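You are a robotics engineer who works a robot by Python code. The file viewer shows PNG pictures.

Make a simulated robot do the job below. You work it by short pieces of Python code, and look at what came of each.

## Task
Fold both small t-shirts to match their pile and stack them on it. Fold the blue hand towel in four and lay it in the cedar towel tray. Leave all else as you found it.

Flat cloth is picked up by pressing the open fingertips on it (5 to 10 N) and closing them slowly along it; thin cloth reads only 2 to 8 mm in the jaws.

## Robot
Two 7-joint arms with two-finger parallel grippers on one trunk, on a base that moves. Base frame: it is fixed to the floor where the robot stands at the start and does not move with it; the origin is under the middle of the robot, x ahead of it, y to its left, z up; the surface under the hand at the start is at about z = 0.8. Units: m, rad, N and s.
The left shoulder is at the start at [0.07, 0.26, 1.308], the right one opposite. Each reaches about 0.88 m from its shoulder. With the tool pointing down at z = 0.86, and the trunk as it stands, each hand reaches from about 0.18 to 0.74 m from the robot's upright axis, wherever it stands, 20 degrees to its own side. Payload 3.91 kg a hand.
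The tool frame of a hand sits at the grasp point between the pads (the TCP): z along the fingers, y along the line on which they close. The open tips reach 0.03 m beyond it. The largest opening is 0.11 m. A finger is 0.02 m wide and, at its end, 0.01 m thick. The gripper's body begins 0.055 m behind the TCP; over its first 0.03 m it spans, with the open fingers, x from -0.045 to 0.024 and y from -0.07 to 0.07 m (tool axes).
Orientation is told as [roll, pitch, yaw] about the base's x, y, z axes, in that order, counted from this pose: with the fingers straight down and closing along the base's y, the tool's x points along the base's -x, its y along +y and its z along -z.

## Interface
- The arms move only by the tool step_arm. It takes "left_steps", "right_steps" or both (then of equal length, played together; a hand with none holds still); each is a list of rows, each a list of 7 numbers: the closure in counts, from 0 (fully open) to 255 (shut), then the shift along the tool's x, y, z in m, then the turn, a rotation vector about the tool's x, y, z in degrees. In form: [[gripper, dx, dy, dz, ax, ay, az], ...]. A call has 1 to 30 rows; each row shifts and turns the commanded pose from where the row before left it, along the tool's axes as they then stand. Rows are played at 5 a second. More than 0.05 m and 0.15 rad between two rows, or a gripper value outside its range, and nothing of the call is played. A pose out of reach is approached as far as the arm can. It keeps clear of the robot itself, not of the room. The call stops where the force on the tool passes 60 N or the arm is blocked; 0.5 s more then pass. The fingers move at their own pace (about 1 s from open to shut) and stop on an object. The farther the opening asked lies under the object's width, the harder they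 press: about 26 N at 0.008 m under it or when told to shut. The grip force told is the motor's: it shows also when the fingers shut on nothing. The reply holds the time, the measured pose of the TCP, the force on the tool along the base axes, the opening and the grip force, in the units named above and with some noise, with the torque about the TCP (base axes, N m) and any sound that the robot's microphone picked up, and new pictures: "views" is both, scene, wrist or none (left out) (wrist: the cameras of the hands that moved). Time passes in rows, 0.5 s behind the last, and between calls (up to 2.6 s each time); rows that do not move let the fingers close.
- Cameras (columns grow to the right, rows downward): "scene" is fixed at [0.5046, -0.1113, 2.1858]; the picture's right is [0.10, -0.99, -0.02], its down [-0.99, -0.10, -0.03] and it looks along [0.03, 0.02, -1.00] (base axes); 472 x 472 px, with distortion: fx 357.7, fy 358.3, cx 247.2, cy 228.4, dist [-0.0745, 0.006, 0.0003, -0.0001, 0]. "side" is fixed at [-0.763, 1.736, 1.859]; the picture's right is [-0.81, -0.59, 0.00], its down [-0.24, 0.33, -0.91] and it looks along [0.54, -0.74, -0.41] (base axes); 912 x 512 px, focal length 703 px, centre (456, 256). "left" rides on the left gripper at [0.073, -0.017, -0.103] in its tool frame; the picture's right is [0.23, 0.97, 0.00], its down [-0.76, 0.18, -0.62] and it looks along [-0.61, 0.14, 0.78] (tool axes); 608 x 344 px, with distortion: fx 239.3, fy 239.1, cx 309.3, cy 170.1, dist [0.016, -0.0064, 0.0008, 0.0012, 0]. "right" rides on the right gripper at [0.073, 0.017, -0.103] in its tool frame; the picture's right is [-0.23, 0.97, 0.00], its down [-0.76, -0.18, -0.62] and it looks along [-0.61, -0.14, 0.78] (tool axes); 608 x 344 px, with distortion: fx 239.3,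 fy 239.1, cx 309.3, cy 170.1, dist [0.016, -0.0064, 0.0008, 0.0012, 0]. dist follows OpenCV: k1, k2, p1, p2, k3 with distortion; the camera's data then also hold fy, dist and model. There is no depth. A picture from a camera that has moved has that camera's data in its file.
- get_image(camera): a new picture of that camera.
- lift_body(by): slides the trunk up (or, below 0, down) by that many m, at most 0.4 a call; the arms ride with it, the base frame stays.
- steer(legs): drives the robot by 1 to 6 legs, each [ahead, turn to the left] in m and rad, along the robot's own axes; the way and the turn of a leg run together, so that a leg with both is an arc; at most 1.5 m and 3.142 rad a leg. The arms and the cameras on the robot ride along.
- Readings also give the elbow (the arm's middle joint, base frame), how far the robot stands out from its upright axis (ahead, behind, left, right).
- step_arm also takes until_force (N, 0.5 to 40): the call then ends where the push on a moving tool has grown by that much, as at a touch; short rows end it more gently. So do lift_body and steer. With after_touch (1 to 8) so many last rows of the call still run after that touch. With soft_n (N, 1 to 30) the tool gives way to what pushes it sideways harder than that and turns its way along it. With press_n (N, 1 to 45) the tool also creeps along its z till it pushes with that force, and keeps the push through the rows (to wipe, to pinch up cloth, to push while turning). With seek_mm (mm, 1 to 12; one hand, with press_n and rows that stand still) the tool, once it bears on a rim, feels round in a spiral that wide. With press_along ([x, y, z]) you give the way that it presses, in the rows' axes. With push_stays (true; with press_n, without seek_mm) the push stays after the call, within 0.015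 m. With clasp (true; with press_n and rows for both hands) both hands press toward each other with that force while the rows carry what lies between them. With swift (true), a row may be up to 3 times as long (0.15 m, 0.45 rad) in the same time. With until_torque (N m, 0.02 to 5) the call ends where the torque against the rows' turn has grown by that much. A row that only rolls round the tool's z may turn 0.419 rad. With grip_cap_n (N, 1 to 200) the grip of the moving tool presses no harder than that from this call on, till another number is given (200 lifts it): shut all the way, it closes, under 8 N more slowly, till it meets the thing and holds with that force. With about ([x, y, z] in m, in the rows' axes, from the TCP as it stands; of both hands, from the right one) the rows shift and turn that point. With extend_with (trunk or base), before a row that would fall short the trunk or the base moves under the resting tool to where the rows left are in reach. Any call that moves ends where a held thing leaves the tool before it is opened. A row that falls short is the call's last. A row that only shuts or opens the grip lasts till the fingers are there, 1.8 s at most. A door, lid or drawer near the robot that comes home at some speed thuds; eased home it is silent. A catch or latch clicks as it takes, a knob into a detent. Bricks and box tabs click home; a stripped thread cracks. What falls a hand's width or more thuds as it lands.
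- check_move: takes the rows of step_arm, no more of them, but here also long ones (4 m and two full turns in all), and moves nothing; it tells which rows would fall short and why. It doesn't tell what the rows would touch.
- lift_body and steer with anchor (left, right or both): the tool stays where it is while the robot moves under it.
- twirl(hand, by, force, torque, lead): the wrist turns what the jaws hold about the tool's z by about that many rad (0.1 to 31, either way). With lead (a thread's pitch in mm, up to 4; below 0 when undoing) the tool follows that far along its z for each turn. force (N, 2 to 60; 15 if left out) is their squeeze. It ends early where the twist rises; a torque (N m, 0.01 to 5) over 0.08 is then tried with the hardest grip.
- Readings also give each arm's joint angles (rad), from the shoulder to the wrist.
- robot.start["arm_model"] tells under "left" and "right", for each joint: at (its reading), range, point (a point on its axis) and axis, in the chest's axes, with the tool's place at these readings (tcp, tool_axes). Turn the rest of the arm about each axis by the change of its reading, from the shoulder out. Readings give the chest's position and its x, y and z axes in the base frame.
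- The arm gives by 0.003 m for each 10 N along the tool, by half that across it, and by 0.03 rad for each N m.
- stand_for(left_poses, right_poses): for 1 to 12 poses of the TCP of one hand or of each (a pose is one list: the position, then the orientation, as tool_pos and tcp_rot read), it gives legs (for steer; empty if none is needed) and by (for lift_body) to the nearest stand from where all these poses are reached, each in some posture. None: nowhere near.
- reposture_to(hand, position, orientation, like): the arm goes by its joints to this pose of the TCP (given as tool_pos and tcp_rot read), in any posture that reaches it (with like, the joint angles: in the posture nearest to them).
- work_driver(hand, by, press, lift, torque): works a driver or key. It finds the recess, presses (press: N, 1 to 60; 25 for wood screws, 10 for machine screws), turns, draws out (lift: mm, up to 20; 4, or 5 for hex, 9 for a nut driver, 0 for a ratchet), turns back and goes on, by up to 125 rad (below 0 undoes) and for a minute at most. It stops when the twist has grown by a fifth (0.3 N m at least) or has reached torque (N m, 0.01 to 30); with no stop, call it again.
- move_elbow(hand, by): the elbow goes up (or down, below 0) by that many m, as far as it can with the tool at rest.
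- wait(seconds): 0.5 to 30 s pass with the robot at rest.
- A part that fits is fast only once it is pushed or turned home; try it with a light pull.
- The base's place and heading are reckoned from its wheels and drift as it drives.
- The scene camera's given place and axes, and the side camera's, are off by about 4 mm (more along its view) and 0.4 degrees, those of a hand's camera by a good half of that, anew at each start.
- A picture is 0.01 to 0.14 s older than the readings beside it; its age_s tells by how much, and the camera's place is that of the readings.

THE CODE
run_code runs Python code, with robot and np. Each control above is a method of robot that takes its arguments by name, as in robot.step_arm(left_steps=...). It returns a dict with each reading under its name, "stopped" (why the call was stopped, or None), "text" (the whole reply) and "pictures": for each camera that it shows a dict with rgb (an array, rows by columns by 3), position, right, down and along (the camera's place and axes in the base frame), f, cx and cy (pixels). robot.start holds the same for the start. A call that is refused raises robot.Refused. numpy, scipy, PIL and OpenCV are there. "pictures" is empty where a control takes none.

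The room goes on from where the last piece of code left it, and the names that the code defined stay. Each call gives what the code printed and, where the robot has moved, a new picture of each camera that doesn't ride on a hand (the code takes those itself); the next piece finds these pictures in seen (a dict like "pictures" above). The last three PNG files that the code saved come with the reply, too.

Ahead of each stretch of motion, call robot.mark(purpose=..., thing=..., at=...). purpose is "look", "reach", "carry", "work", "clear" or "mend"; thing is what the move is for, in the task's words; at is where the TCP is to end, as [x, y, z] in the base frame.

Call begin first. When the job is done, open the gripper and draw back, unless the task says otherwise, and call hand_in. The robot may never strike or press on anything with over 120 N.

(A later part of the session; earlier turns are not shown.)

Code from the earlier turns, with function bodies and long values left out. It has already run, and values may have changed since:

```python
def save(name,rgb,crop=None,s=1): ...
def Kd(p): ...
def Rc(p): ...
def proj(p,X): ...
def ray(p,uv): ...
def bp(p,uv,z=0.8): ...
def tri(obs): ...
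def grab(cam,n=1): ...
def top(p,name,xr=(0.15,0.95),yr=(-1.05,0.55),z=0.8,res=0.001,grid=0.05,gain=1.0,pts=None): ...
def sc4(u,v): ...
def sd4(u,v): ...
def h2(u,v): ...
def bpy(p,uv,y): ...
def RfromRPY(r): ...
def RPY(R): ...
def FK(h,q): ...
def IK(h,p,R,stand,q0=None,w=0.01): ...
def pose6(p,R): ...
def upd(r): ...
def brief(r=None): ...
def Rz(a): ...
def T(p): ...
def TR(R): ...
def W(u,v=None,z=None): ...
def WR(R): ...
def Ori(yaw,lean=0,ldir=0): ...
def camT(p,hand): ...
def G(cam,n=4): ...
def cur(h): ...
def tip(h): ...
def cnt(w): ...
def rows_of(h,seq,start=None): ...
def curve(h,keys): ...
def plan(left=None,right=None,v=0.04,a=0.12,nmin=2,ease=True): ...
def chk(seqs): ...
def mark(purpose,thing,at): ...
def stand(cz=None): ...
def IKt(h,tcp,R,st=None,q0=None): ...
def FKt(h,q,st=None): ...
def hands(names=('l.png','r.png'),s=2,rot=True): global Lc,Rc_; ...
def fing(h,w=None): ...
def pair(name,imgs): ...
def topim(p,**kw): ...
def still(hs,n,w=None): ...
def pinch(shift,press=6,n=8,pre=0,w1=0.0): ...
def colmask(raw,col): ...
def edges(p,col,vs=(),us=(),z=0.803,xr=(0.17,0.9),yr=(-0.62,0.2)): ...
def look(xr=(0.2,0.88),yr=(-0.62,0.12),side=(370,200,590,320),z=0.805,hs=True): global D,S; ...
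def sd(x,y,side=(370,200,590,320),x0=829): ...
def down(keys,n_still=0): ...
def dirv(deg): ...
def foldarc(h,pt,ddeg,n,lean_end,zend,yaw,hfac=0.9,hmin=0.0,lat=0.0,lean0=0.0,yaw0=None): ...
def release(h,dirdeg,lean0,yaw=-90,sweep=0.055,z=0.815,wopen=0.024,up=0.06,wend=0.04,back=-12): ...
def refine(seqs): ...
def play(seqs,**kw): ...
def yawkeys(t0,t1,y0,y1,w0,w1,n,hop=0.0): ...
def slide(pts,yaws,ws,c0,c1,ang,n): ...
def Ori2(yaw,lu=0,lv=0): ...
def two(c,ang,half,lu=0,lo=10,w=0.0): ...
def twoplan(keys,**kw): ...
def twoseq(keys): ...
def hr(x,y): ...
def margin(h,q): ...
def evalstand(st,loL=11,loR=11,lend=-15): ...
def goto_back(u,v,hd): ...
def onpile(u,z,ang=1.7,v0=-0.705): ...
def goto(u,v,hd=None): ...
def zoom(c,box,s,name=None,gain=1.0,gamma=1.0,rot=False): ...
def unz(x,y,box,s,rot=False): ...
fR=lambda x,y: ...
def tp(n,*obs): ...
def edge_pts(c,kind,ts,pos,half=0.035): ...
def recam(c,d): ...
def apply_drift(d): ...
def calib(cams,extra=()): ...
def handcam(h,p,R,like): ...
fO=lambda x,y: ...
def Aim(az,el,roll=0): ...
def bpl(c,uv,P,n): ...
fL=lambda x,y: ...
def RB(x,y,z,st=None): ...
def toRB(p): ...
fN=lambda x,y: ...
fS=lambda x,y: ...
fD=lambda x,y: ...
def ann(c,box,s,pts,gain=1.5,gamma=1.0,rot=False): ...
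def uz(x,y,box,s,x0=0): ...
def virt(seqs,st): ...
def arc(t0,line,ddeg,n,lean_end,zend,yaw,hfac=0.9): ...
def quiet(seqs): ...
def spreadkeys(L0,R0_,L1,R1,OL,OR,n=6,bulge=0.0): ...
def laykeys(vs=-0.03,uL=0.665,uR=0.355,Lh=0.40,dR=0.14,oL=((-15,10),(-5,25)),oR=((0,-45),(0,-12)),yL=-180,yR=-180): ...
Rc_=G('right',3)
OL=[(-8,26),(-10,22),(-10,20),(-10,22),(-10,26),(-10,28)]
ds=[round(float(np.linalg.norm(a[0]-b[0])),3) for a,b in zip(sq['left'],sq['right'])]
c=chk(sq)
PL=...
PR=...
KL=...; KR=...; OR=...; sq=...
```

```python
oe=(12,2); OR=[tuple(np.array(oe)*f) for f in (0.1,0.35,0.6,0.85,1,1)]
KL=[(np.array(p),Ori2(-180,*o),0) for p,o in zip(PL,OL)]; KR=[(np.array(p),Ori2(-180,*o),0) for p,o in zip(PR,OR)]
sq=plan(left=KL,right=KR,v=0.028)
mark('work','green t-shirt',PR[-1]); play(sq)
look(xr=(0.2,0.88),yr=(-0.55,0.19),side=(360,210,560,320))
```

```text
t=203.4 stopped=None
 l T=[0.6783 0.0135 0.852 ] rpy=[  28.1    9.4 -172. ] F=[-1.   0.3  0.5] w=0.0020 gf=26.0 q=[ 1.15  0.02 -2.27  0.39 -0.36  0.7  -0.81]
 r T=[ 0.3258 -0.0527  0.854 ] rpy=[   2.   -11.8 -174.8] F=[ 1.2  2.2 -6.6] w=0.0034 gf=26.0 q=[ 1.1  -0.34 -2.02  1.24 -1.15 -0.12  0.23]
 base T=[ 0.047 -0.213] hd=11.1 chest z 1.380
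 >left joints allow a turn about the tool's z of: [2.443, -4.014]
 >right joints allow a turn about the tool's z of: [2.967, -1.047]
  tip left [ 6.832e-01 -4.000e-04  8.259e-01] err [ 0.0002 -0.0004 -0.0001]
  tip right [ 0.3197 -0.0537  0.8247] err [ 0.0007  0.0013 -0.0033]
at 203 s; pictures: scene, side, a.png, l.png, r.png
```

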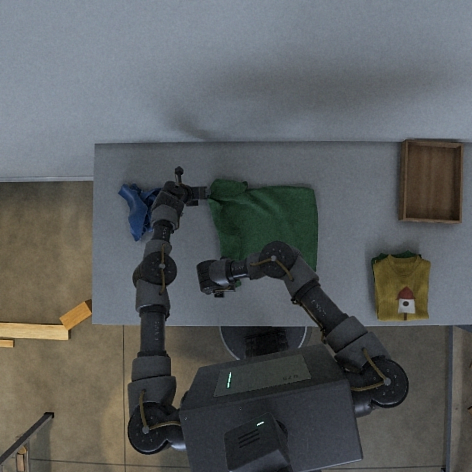

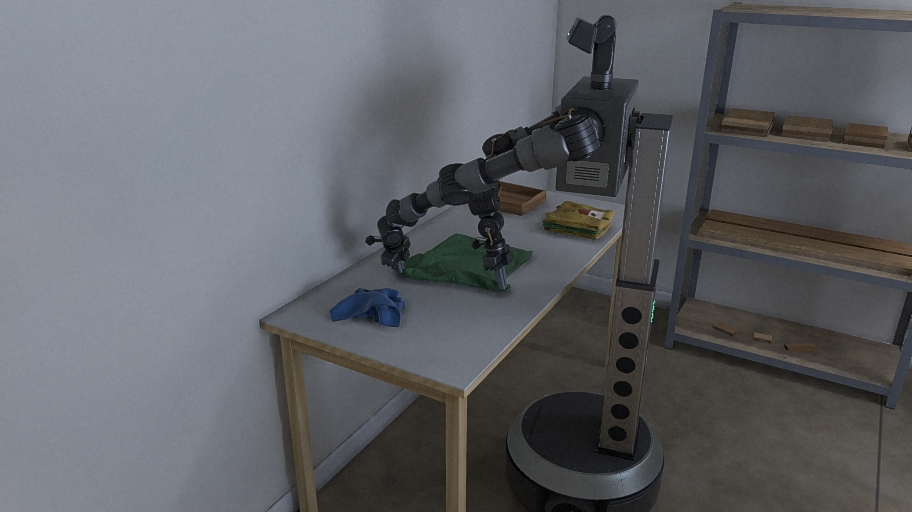

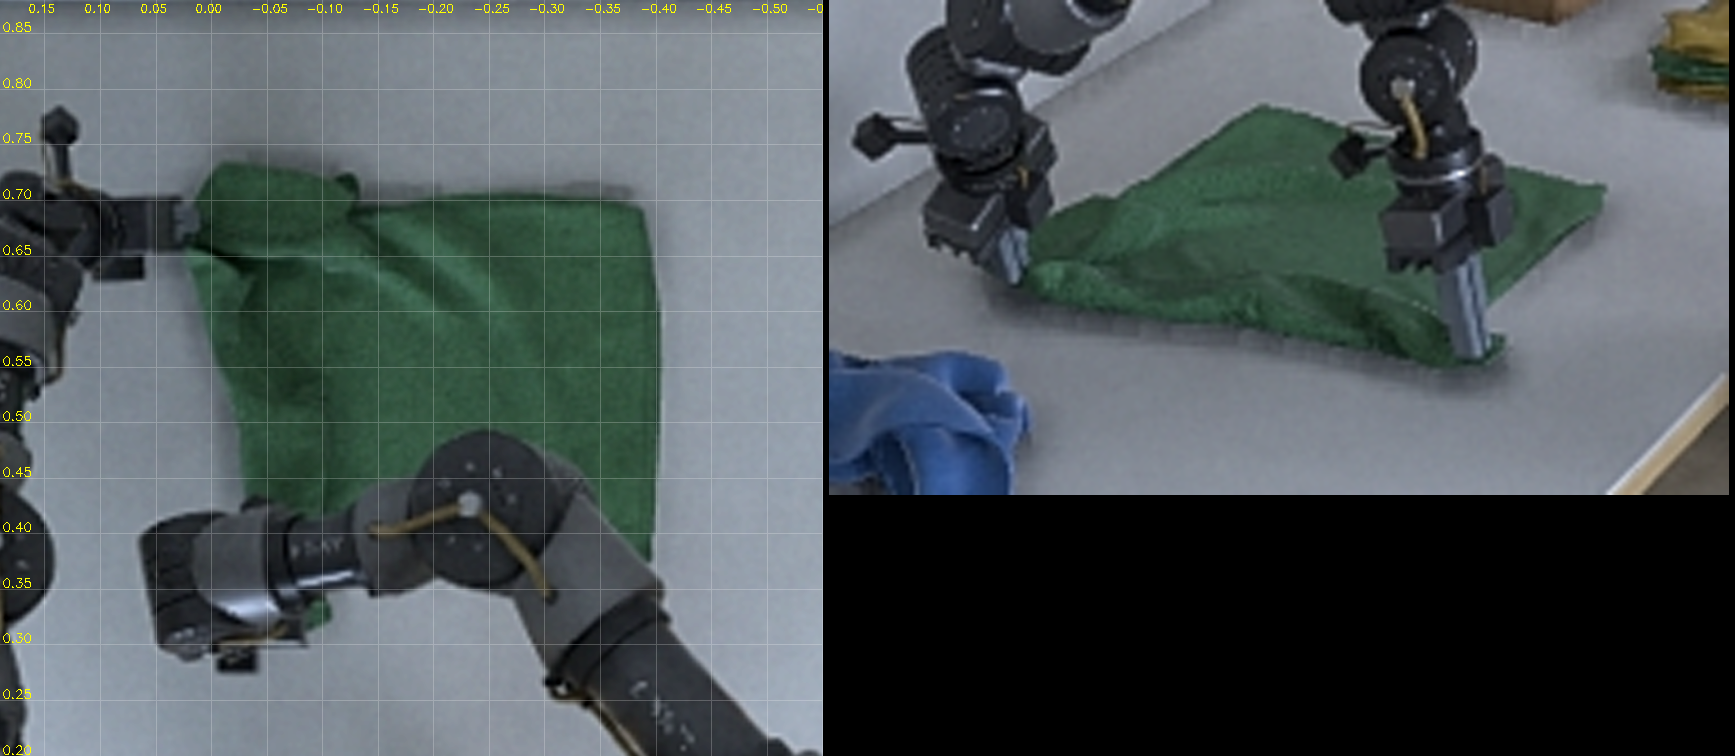

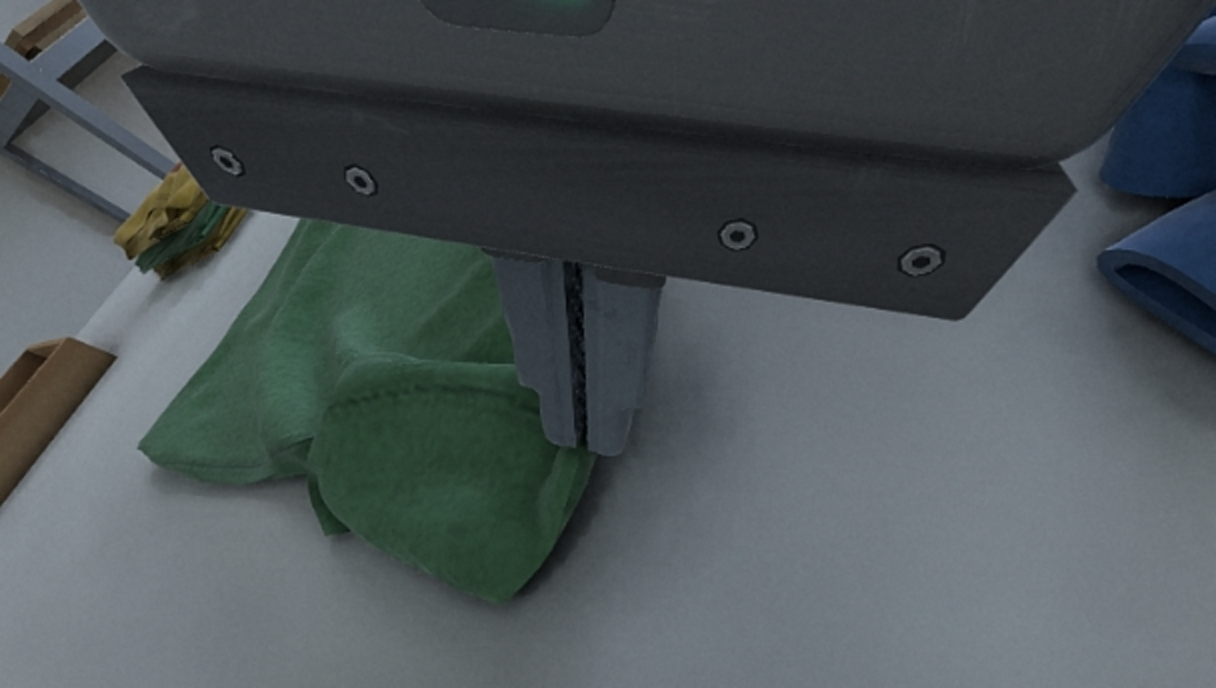

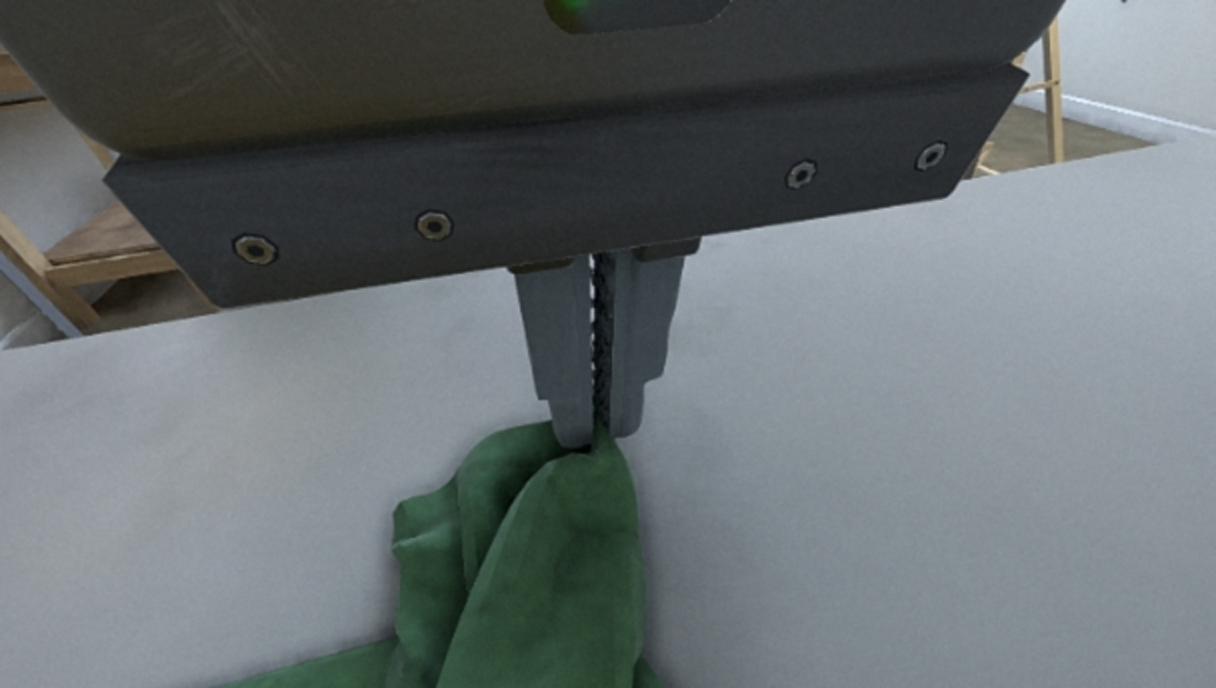

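```python
Lc=G('left',3); Rc_=G('right',5); S=G('scene',10); D=G('side',8)
d=calib([Lc,Rc_]); 
pair('r.png',[topim(Rc_,xr=(0.26,0.46),yr=(-0.22,0.02),res=0.0003,z=0.815,gain=1.9,pts=fing('right')),topim(S,xr=(0.38,0.78),yr=(-0.25,0.06),res=0.0005,z=0.815,gain=2.2)])
zoom(D,(390,230,535,300),10,'a.png',gain=2.1,gamma=0.9);
```

```text
drift [0.0018 0.    ] 0.59 8 0 0.001
at 203 s; pictures: r.png, a.png
```

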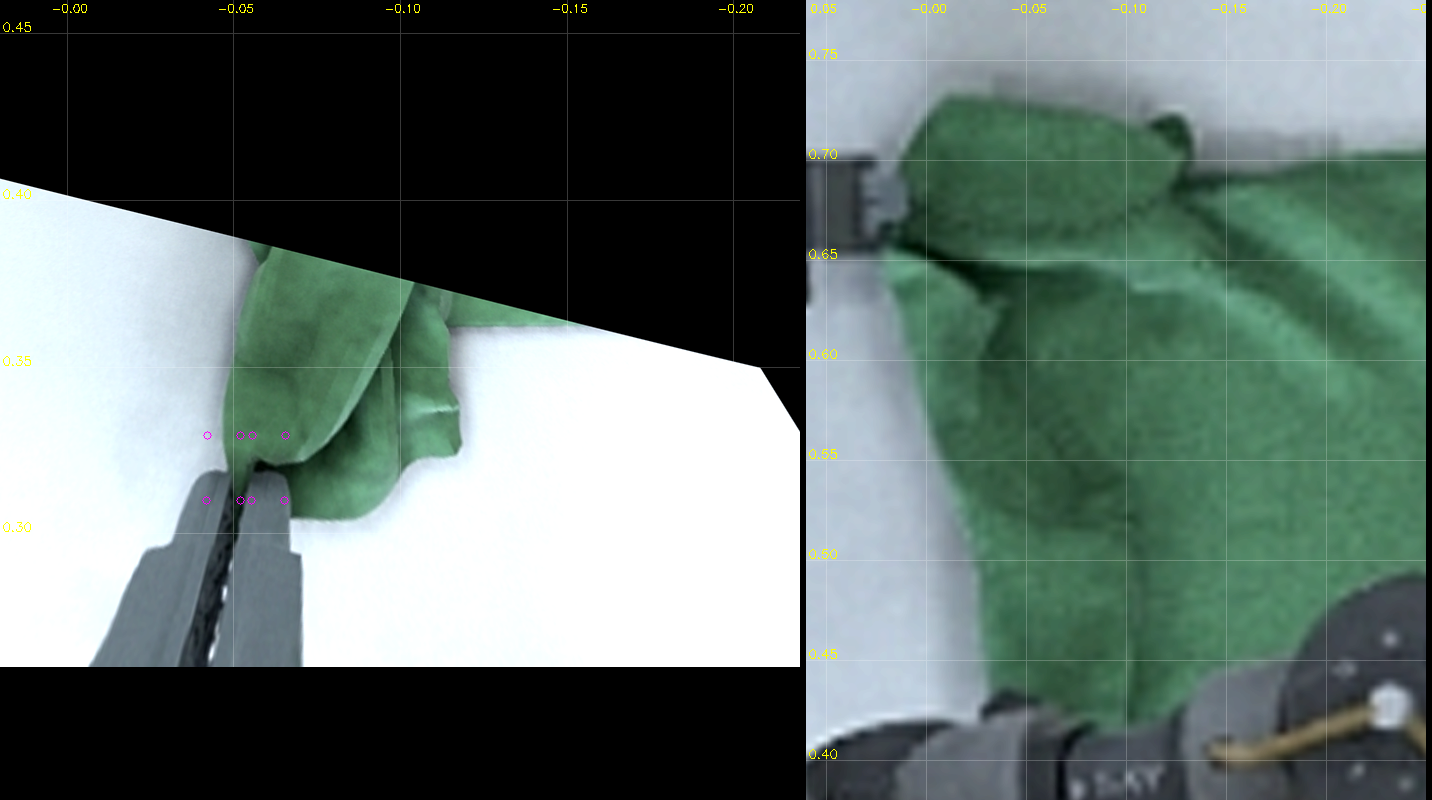

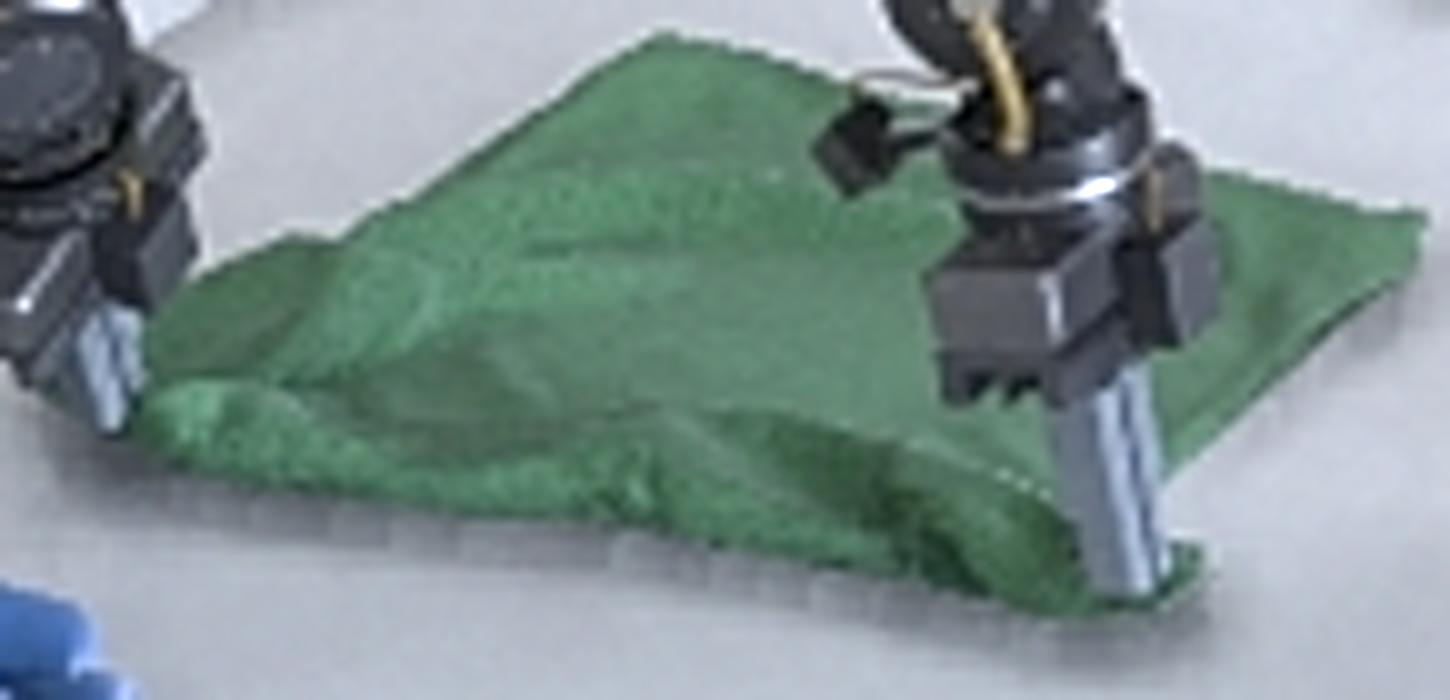

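```python
apply_drift(d)
t0=tip('right'); print(t0)
k=[(t0+[0,0.002,0.0],Ori2(-180,11,0),0.018),(t0+[0.0,0.006,0.022],Ori2(-184,9,-3),0.028),(np.array([0.36,-0.09,0.885]),Ori2(-212,5,-6),0.04),(np.array([0.425,-0.135,0.88]),Ori2(-248,2,-8),0.055),(np.array([0.455,-0.15,0.852]),Ori2(-270,0,-8),0.06)]
sq=plan(right=k,v=0.03,a=0.14); c=chk(sq)
if 'every row' in c['text']:
    mark('reach','green t-shirt',(0.455,-0.15,0.812)); play(sq); Rc_=G('right',4); S=G('scene',8); D=G('side',6)
    pair('r.png',[zoom(Rc_,(60,0,560,230),3.4,None,1.6)])
    pair('a.png',[topim(S,xr=(0.26,0.78),yr=(-0.25,0.1),res=0.0007,z=0.815,gain=2.1),zoom(D,(390,230,535,300),8,None,gain=2.1,gamma=0.9)])
```

```text
[ 0.32198633 -0.05038786  0.82465228]
14 rows; check: every row is in reach
t=206.9 stopped=None
 l T=[0.6801 0.0206 0.8521] rpy=[  28.1    9.4 -172. ] F=[-0.5  0.3  0.5] w=0.0020 gf=25.5 q=[ 1.16  0.02 -2.27  0.4  -0.36  0.7  -0.81]
 r T=[ 0.4554 -0.1553  0.8816] rpy=[ 0.  -8.  95.1] F=[ 0.8  1.2 -4.5] w=0.0607 gf=0.0 q=[ 1.07  0.16 -1.72  1.61 -1.2  -0.5   1.56]
 base T=[ 0.051 -0.213] hd=11.1 chest z 1.379
 >right joints allow a turn about the tool's z of: [1.571, -4.887]
  tip right [ 0.4554 -0.1511  0.8519] err [ 0.0004 -0.0011 -0.0001]
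at 207 s; pictures: scene, side, r.png, a.png
```

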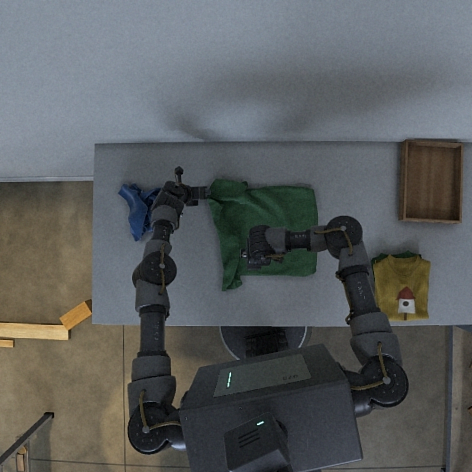

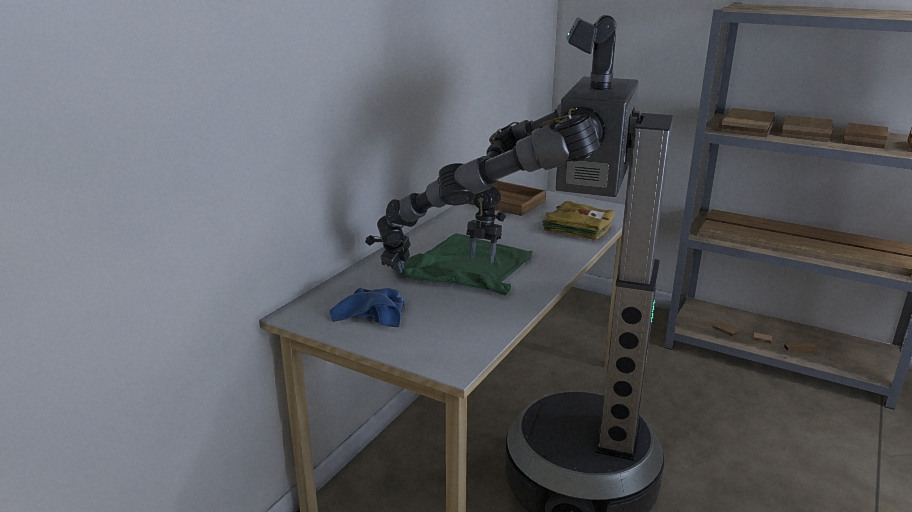

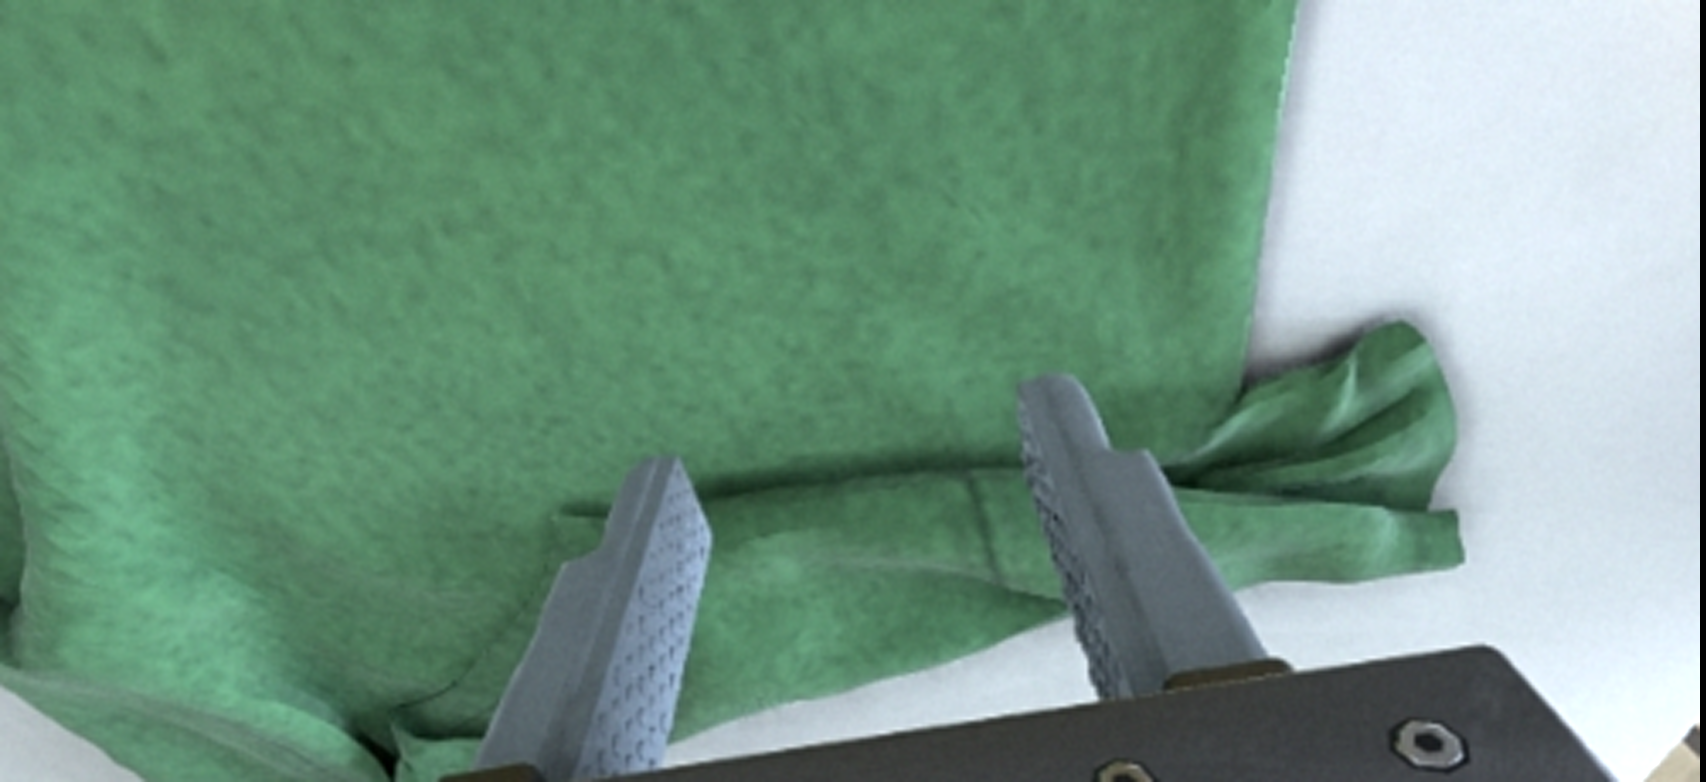

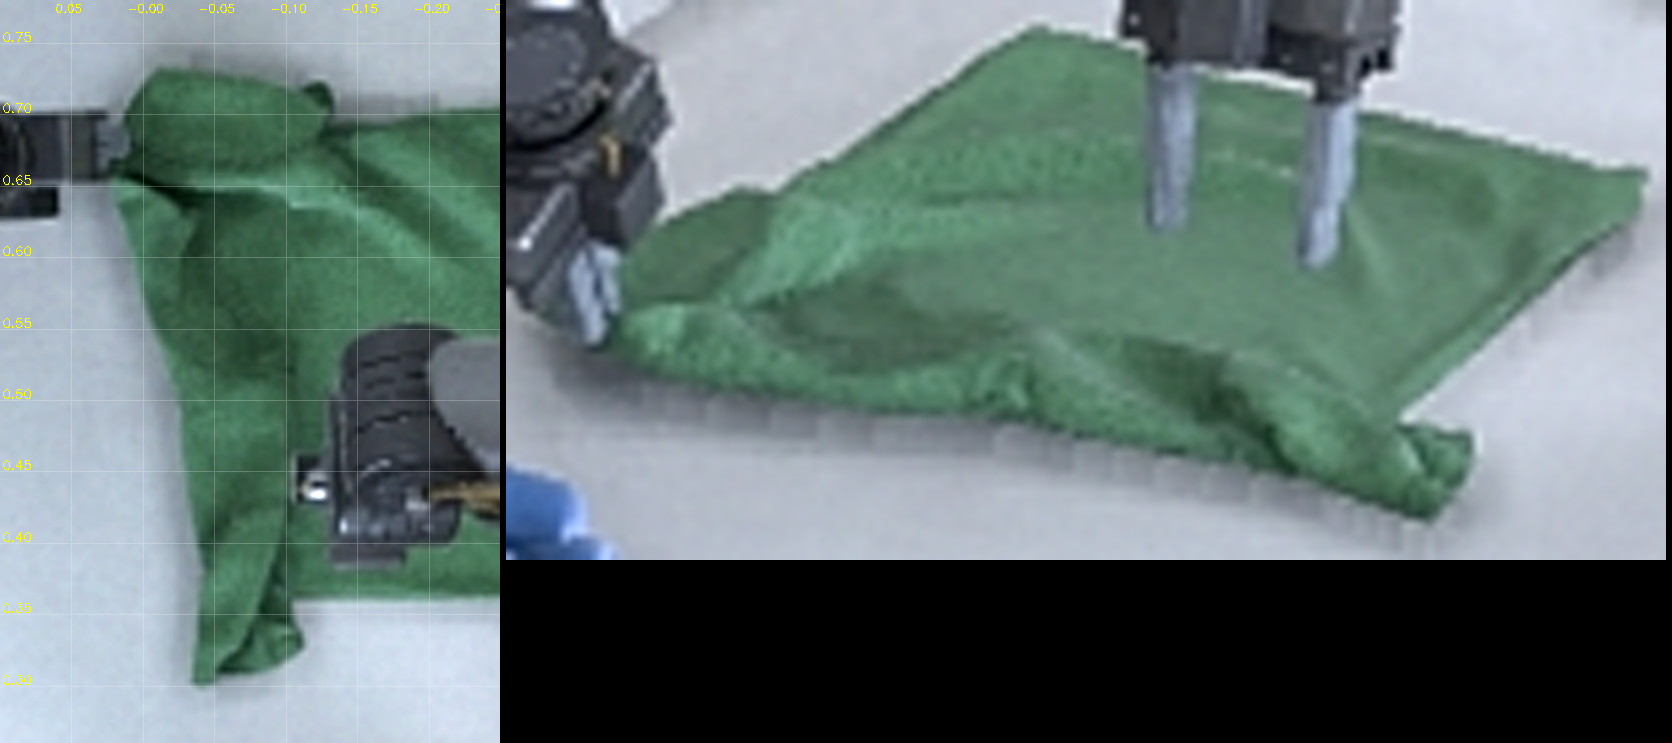

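```python
bR=(60,0,560,230)
for nm,px in (('collar',(555,517)),('mid',(830,482)),('seam',(968,474)),('slv',(1180,488)),('cuff',(1456,512))):
    uv=uz(*px,bR,3.4); r_=ray(Rc_,uv)[0]; p=Rc_['position']
    print(nm,[ (p+r_*(z-p[2])/r_[2]).round(3).tolist() for z in (0.808,0.815,0.822,0.83)])
pair('a.png',[topim(S,xr=(0.28,0.62),yr=(-0.16,0.03),res=0.0004,z=0.818,gain=2.3,grid=0.02),topim(Rc_,xr=(0.28,0.62),yr=(-0.16,0.03),res=0.0004,z=0.818,gain=1.6,grid=0.02)])
```

```text
collar [[0.543, -0.115, 0.808], [0.539, -0.12, 0.815], [0.534, -0.126, 0.822], [0.529, -0.132, 0.83]]
mid [[0.468, -0.108, 0.808], [0.467, -0.114, 0.815], [0.466, -0.12, 0.822], [0.464, -0.126, 0.83]]
seam [[0.433, -0.102, 0.808], [0.433, -0.108, 0.815], [0.433, -0.114, 0.822], [0.433, -0.121, 0.83]]
slv [[0.378, -0.083, 0.808], [0.381, -0.09, 0.815], [0.383, -0.097, 0.822], [0.386, -0.104, 0.83]]
cuff [[0.302, -0.055, 0.808], [0.308, -0.063, 0.815], [0.314, -0.071, 0.822], [0.32, -0.08, 0.83]]
at 207 s; pictures: a.png
```

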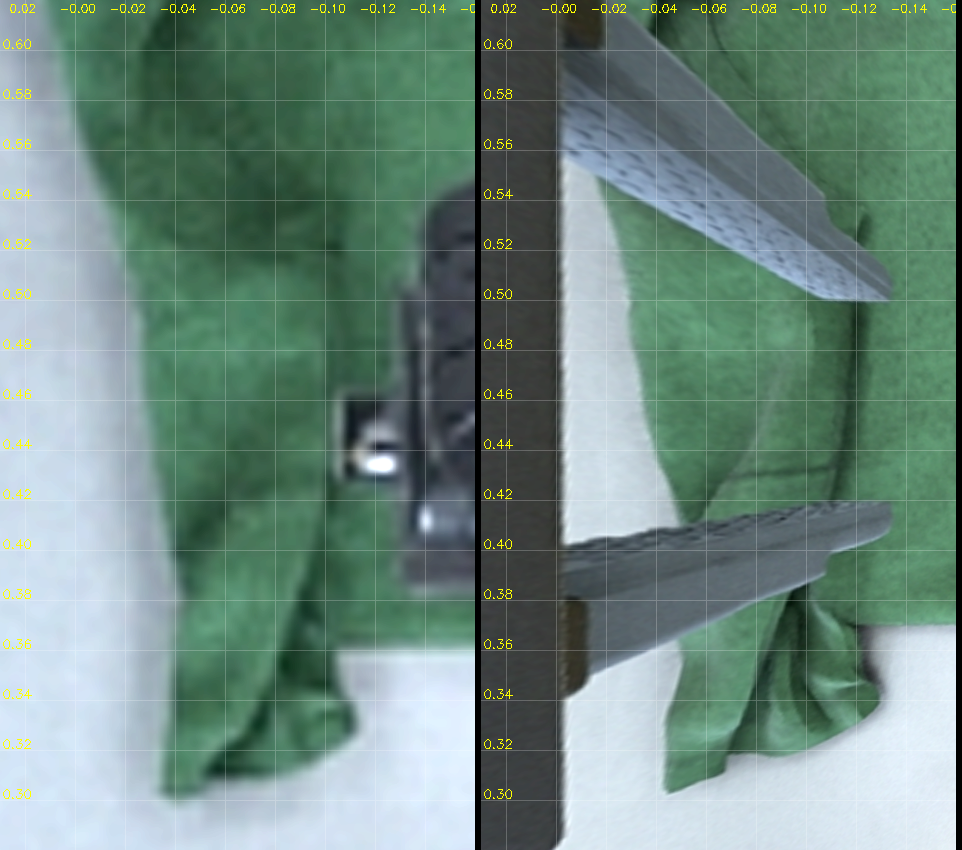

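```python
def low(u,v,zlow,R,w):
    """tip pose whose lowest finger corner is at zlow"""
    dz=abs(R[2,0])*0.01+abs(R[2,1])*(w/2+0.01)
    return (np.array([u,v,zlow+dz]),R,w)
k=[low(0.456,-0.135,0.815,Ori2(-270,0,-5),0.06),low(0.456,-0.115,0.8095,Ori2(-270,0,-4),0.06),low(0.456,-0.08,0.8105,Ori2(-270,0,-6),0.06),low(0.456,-0.045,0.812,Ori2(-270,0,-10),0.06)]
k2=[low(0.456,0.0,0.812,Ori2(-270,0,-18),0.06),low(0.456,0.05,0.811,Ori2(-270,0,-28),0.06)]
c=chk(plan(right=k+k2,v=0.014))
mark('work','green t-shirt',k2[-1][0]); play(plan(right=k,v=0.014)); Rc_=G('right',3); S=G('scene',6); D=G('side',4)
pair('r.png',[zoom(Rc_,(60,0,560,230),3.2,None,1.6)])
pair('a.png',[topim(S,xr=(0.26,0.78),yr=(-0.45,0.1),res=0.0008,z=0.815,gain=2.1),zoom(D,(390,230,535,300),7.5,None,gain=2.1,gamma=0.9)])
```

```text
18 rows; check: every row is in reach
t=209.6 stopped=None
 l T=[0.6801 0.0206 0.8521] rpy=[  28.1    9.4 -172. ] F=[-0.9  0.1  0.2] w=0.0020 gf=26.0 q=[ 1.15  0.02 -2.27  0.4  -0.36  0.7  -0.81]
 r T=[ 0.4559 -0.0497  0.8427] rpy=[ 0.3 -9.8 94.9] F=[-0.2  1.2 -4.2] w=0.0599 gf=0.0 q=[ 1.02 -0.12 -1.76  1.16 -1.05 -0.42  1.38]
 base T=[ 0.051 -0.213] hd=11.1 chest z 1.379
 >right joints allow a turn about the tool's z of: [2.443, -4.887]
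  tip right [ 0.4557 -0.0446  0.8131] err [-0.0003  0.0004 -0.0006]
at 210 s; pictures: scene, side, r.png, a.png
```

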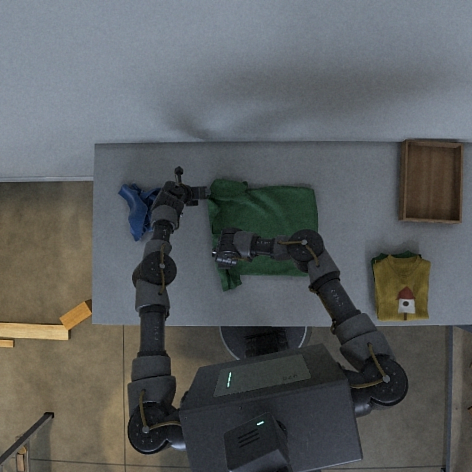

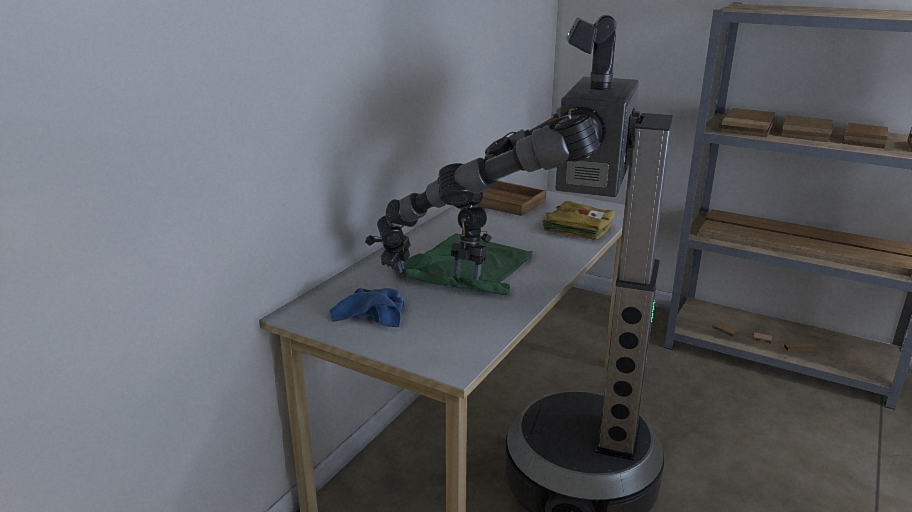

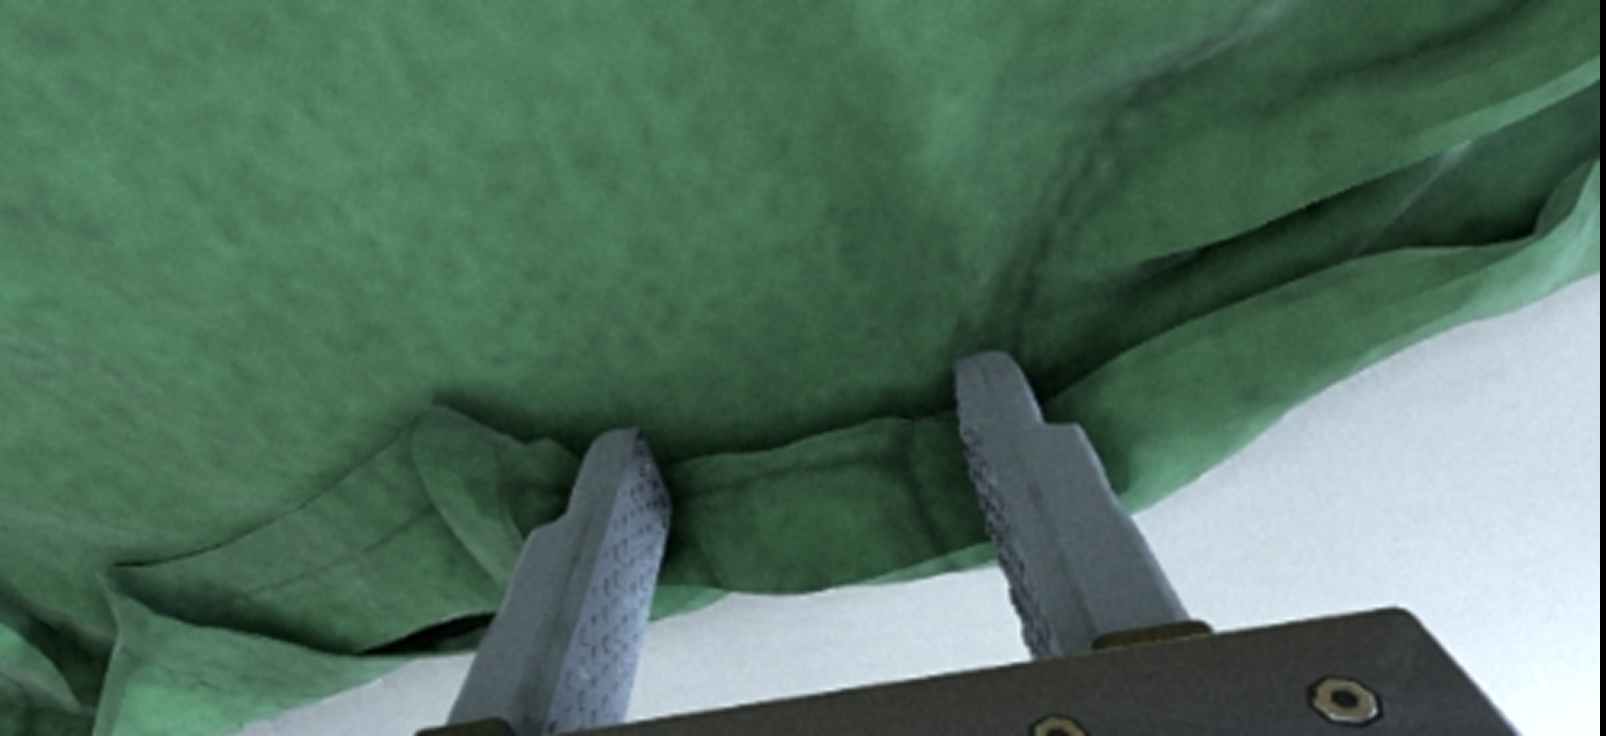

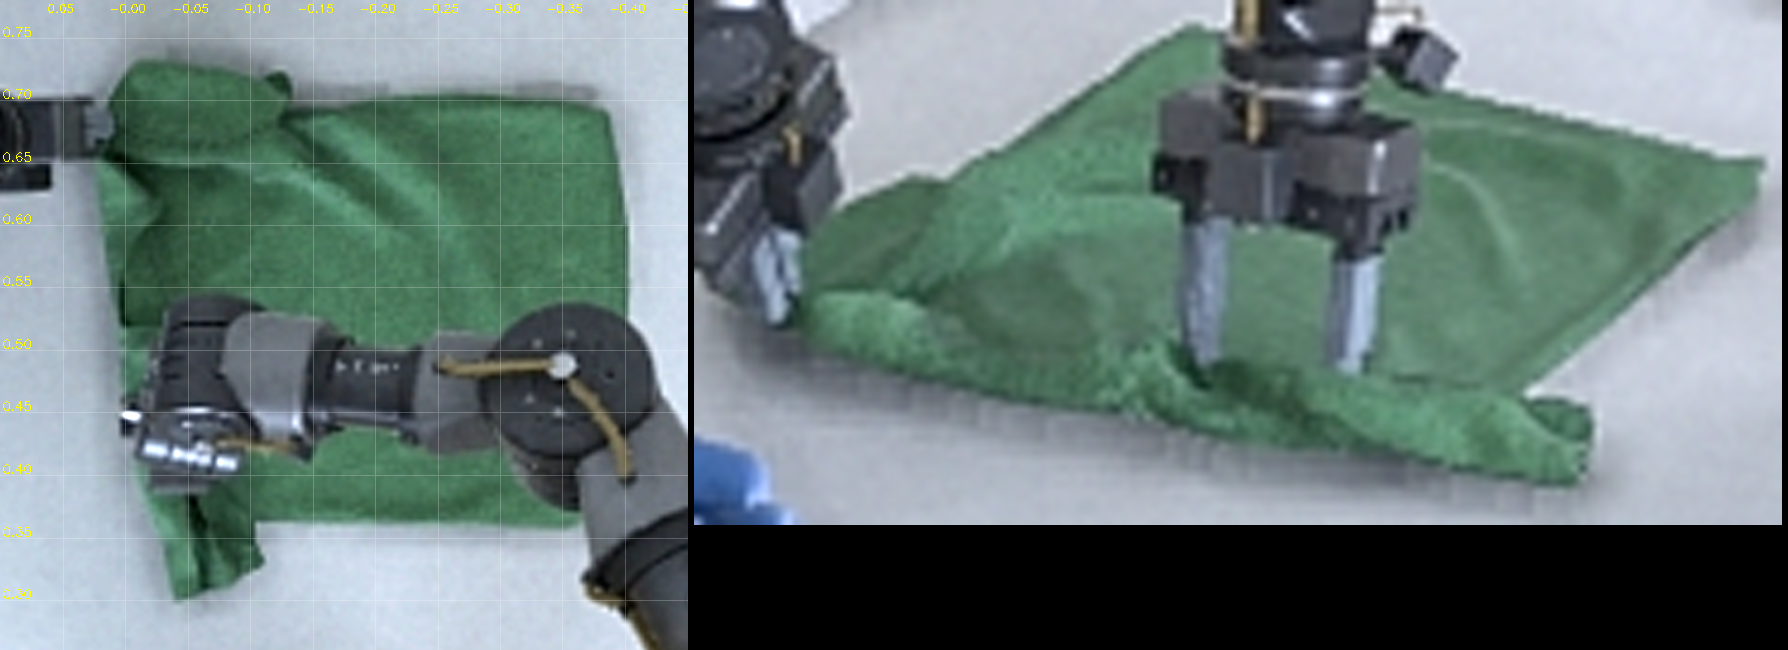

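```python
k2=[low(0.456,0.0,0.811,Ori2(-270,0,-16),0.06),low(0.456,0.04,0.811,Ori2(-270,0,-24),0.06),low(0.456,0.068,0.812,Ori2(-270,0,-29),0.06)]
sq=plan(right=k2,v=0.016); c=chk(sq)
if 'every row' in c['text']:
    play(sq); Rc_=G('right',3); S=G('scene',6); D=G('side',4)
    pair('r.png',[zoom(Rc_,(60,0,560,230),3.2,None,1.6)])
    pair('a.png',[topim(S,xr=(0.26,0.78),yr=(-0.45,0.14),res=0.0008,z=0.815,gain=2.1),zoom(D,(390,230,535,305),7.5,None,gain=2.1,gamma=0.9)])
```

```text
9 rows; check: every row is in reach
t=211.8 stopped=None
 l T=[0.6801 0.0208 0.8519] rpy=[  28.1    9.4 -172. ] F=[-0.9  0.2  0.4] w=0.0020 gf=25.7 q=[ 1.15  0.02 -2.27  0.39 -0.36  0.7  -0.81]
 r T=[0.4563 0.054  0.8429] rpy=[ -0.2 -28.8  95.2] F=[ 0.4  1.4 -4.5] w=0.0599 gf=0.2 q=[ 0.96 -0.2  -1.76  0.99 -0.66 -0.3   1.15]
 base T=[ 0.051 -0.213] hd=11.1 chest z 1.379
 >right joints allow a turn about the tool's z of: [2.094, -4.887]
  tip right [0.4563 0.0685 0.8166] err [ 0.0003  0.0005 -0.0002]
at 212 s; pictures: scene, side, r.png, a.png
```

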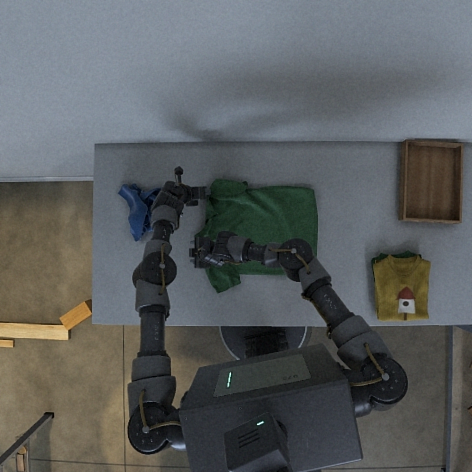

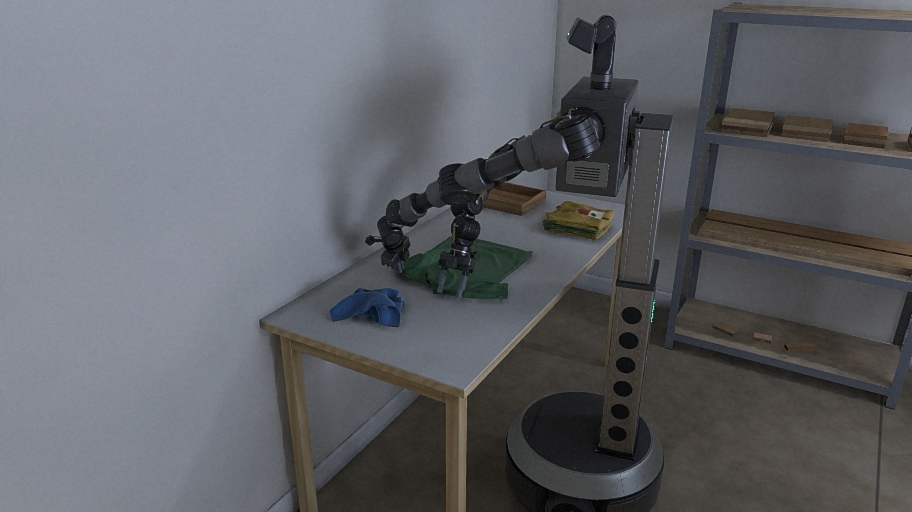

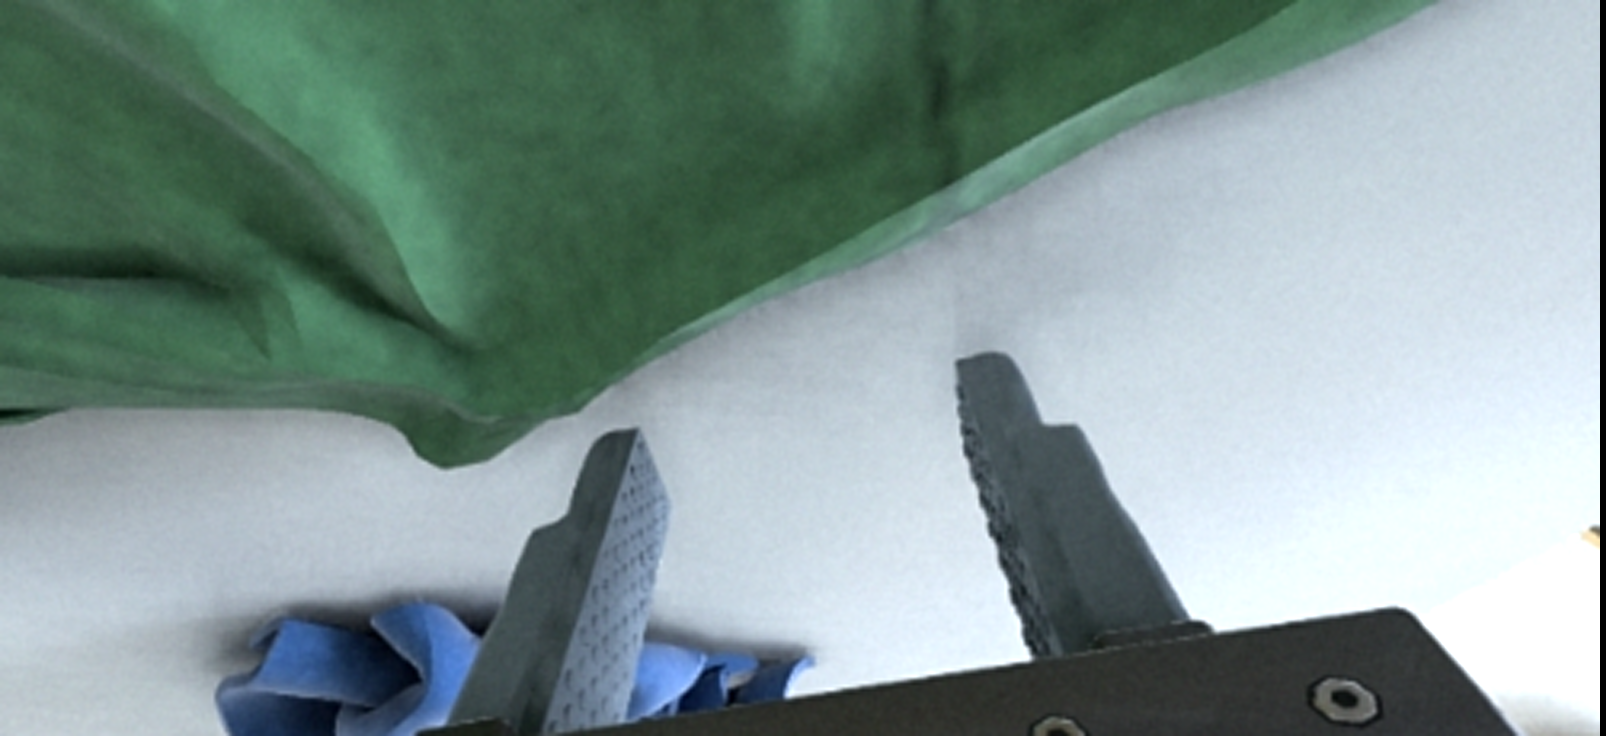

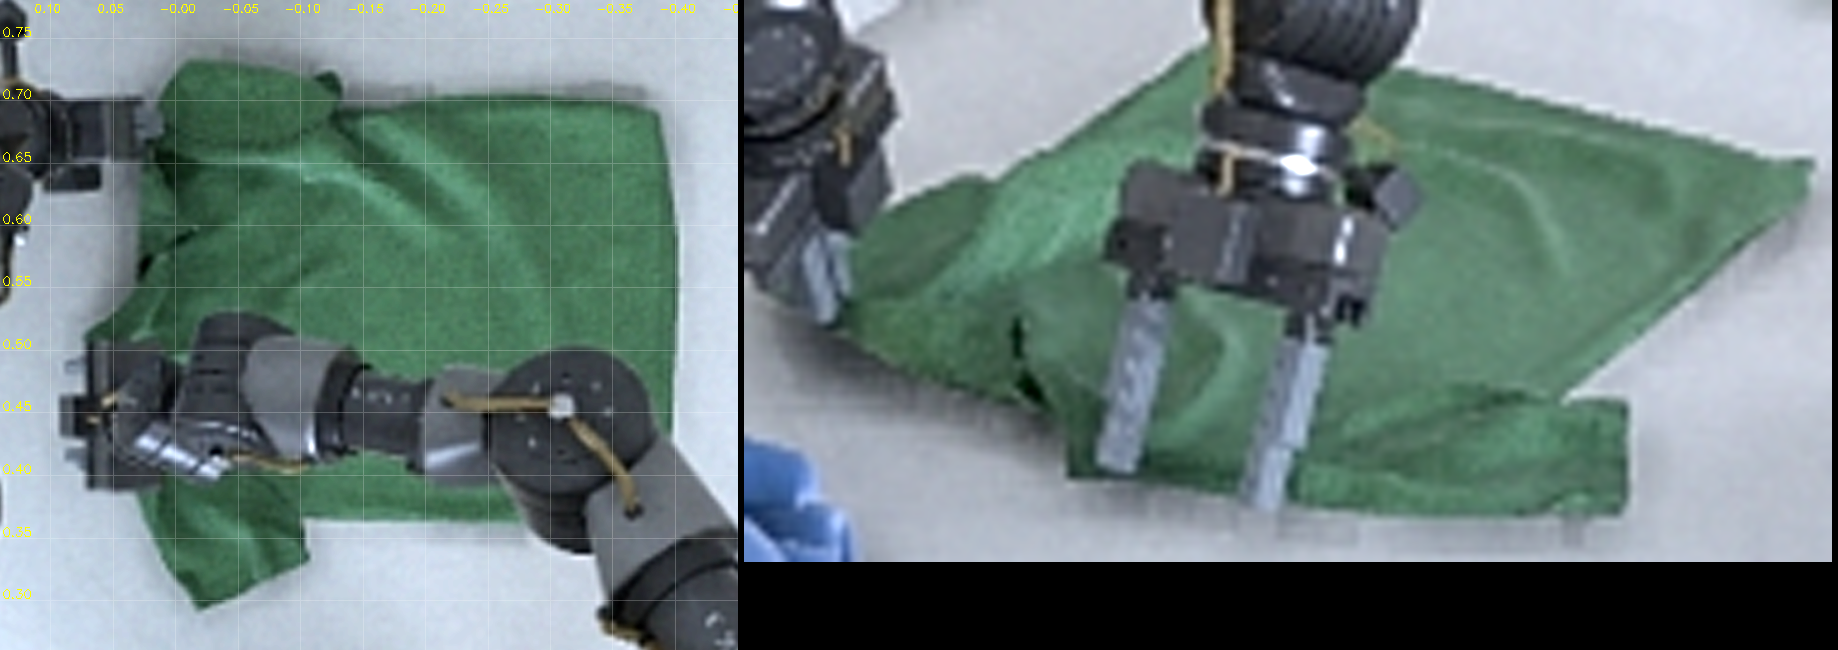

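```python
tl=tip('left'); tr=tip('right')
KR=[(tr+[0,0.0,0.04],Ori2(-270,0,-24),0.055),(np.array([0.50,-0.08,0.91]),Ori2(-270,-2,-10),0.045),(np.array([0.60,-0.27,0.92]),Ori2(-270,-5,-3),0.036),(np.array([0.675,-0.37,0.885]),Ori2(-270,-6,0),0.036)]
KL=[(tl+[0.002,0.004,0],None,0),(tl+[0.008,0.014,0.002],Ori2(-180,-12,30),0),(tl+[0.014,0.024,0.0],Ori2(-180,-13,31),0),(tl+[0.016,0.028,-0.004],Ori2(-180,-14,32),0)]
sq=plan(left=KL,right=KR,v=0.042); c=chk(sq)
if 'every row' in c['text']:
    mark('reach','green t-shirt',(0.68,-0.37,0.805)); play(sq)
    look(xr=(0.2,0.88),yr=(-0.55,0.19),side=(360,210,560,320))
```

```text
15 rows; check: left hand would fall short: row 11, 14 (row 11: the arm is stretched; short by 0.004 m and 0.0 rad; the last pose is in reach with the trunk moved by -0.15 m; with extend_with the robot looks for a place from which the rows are in reach)
at 212 s; pictures: scene, side
```

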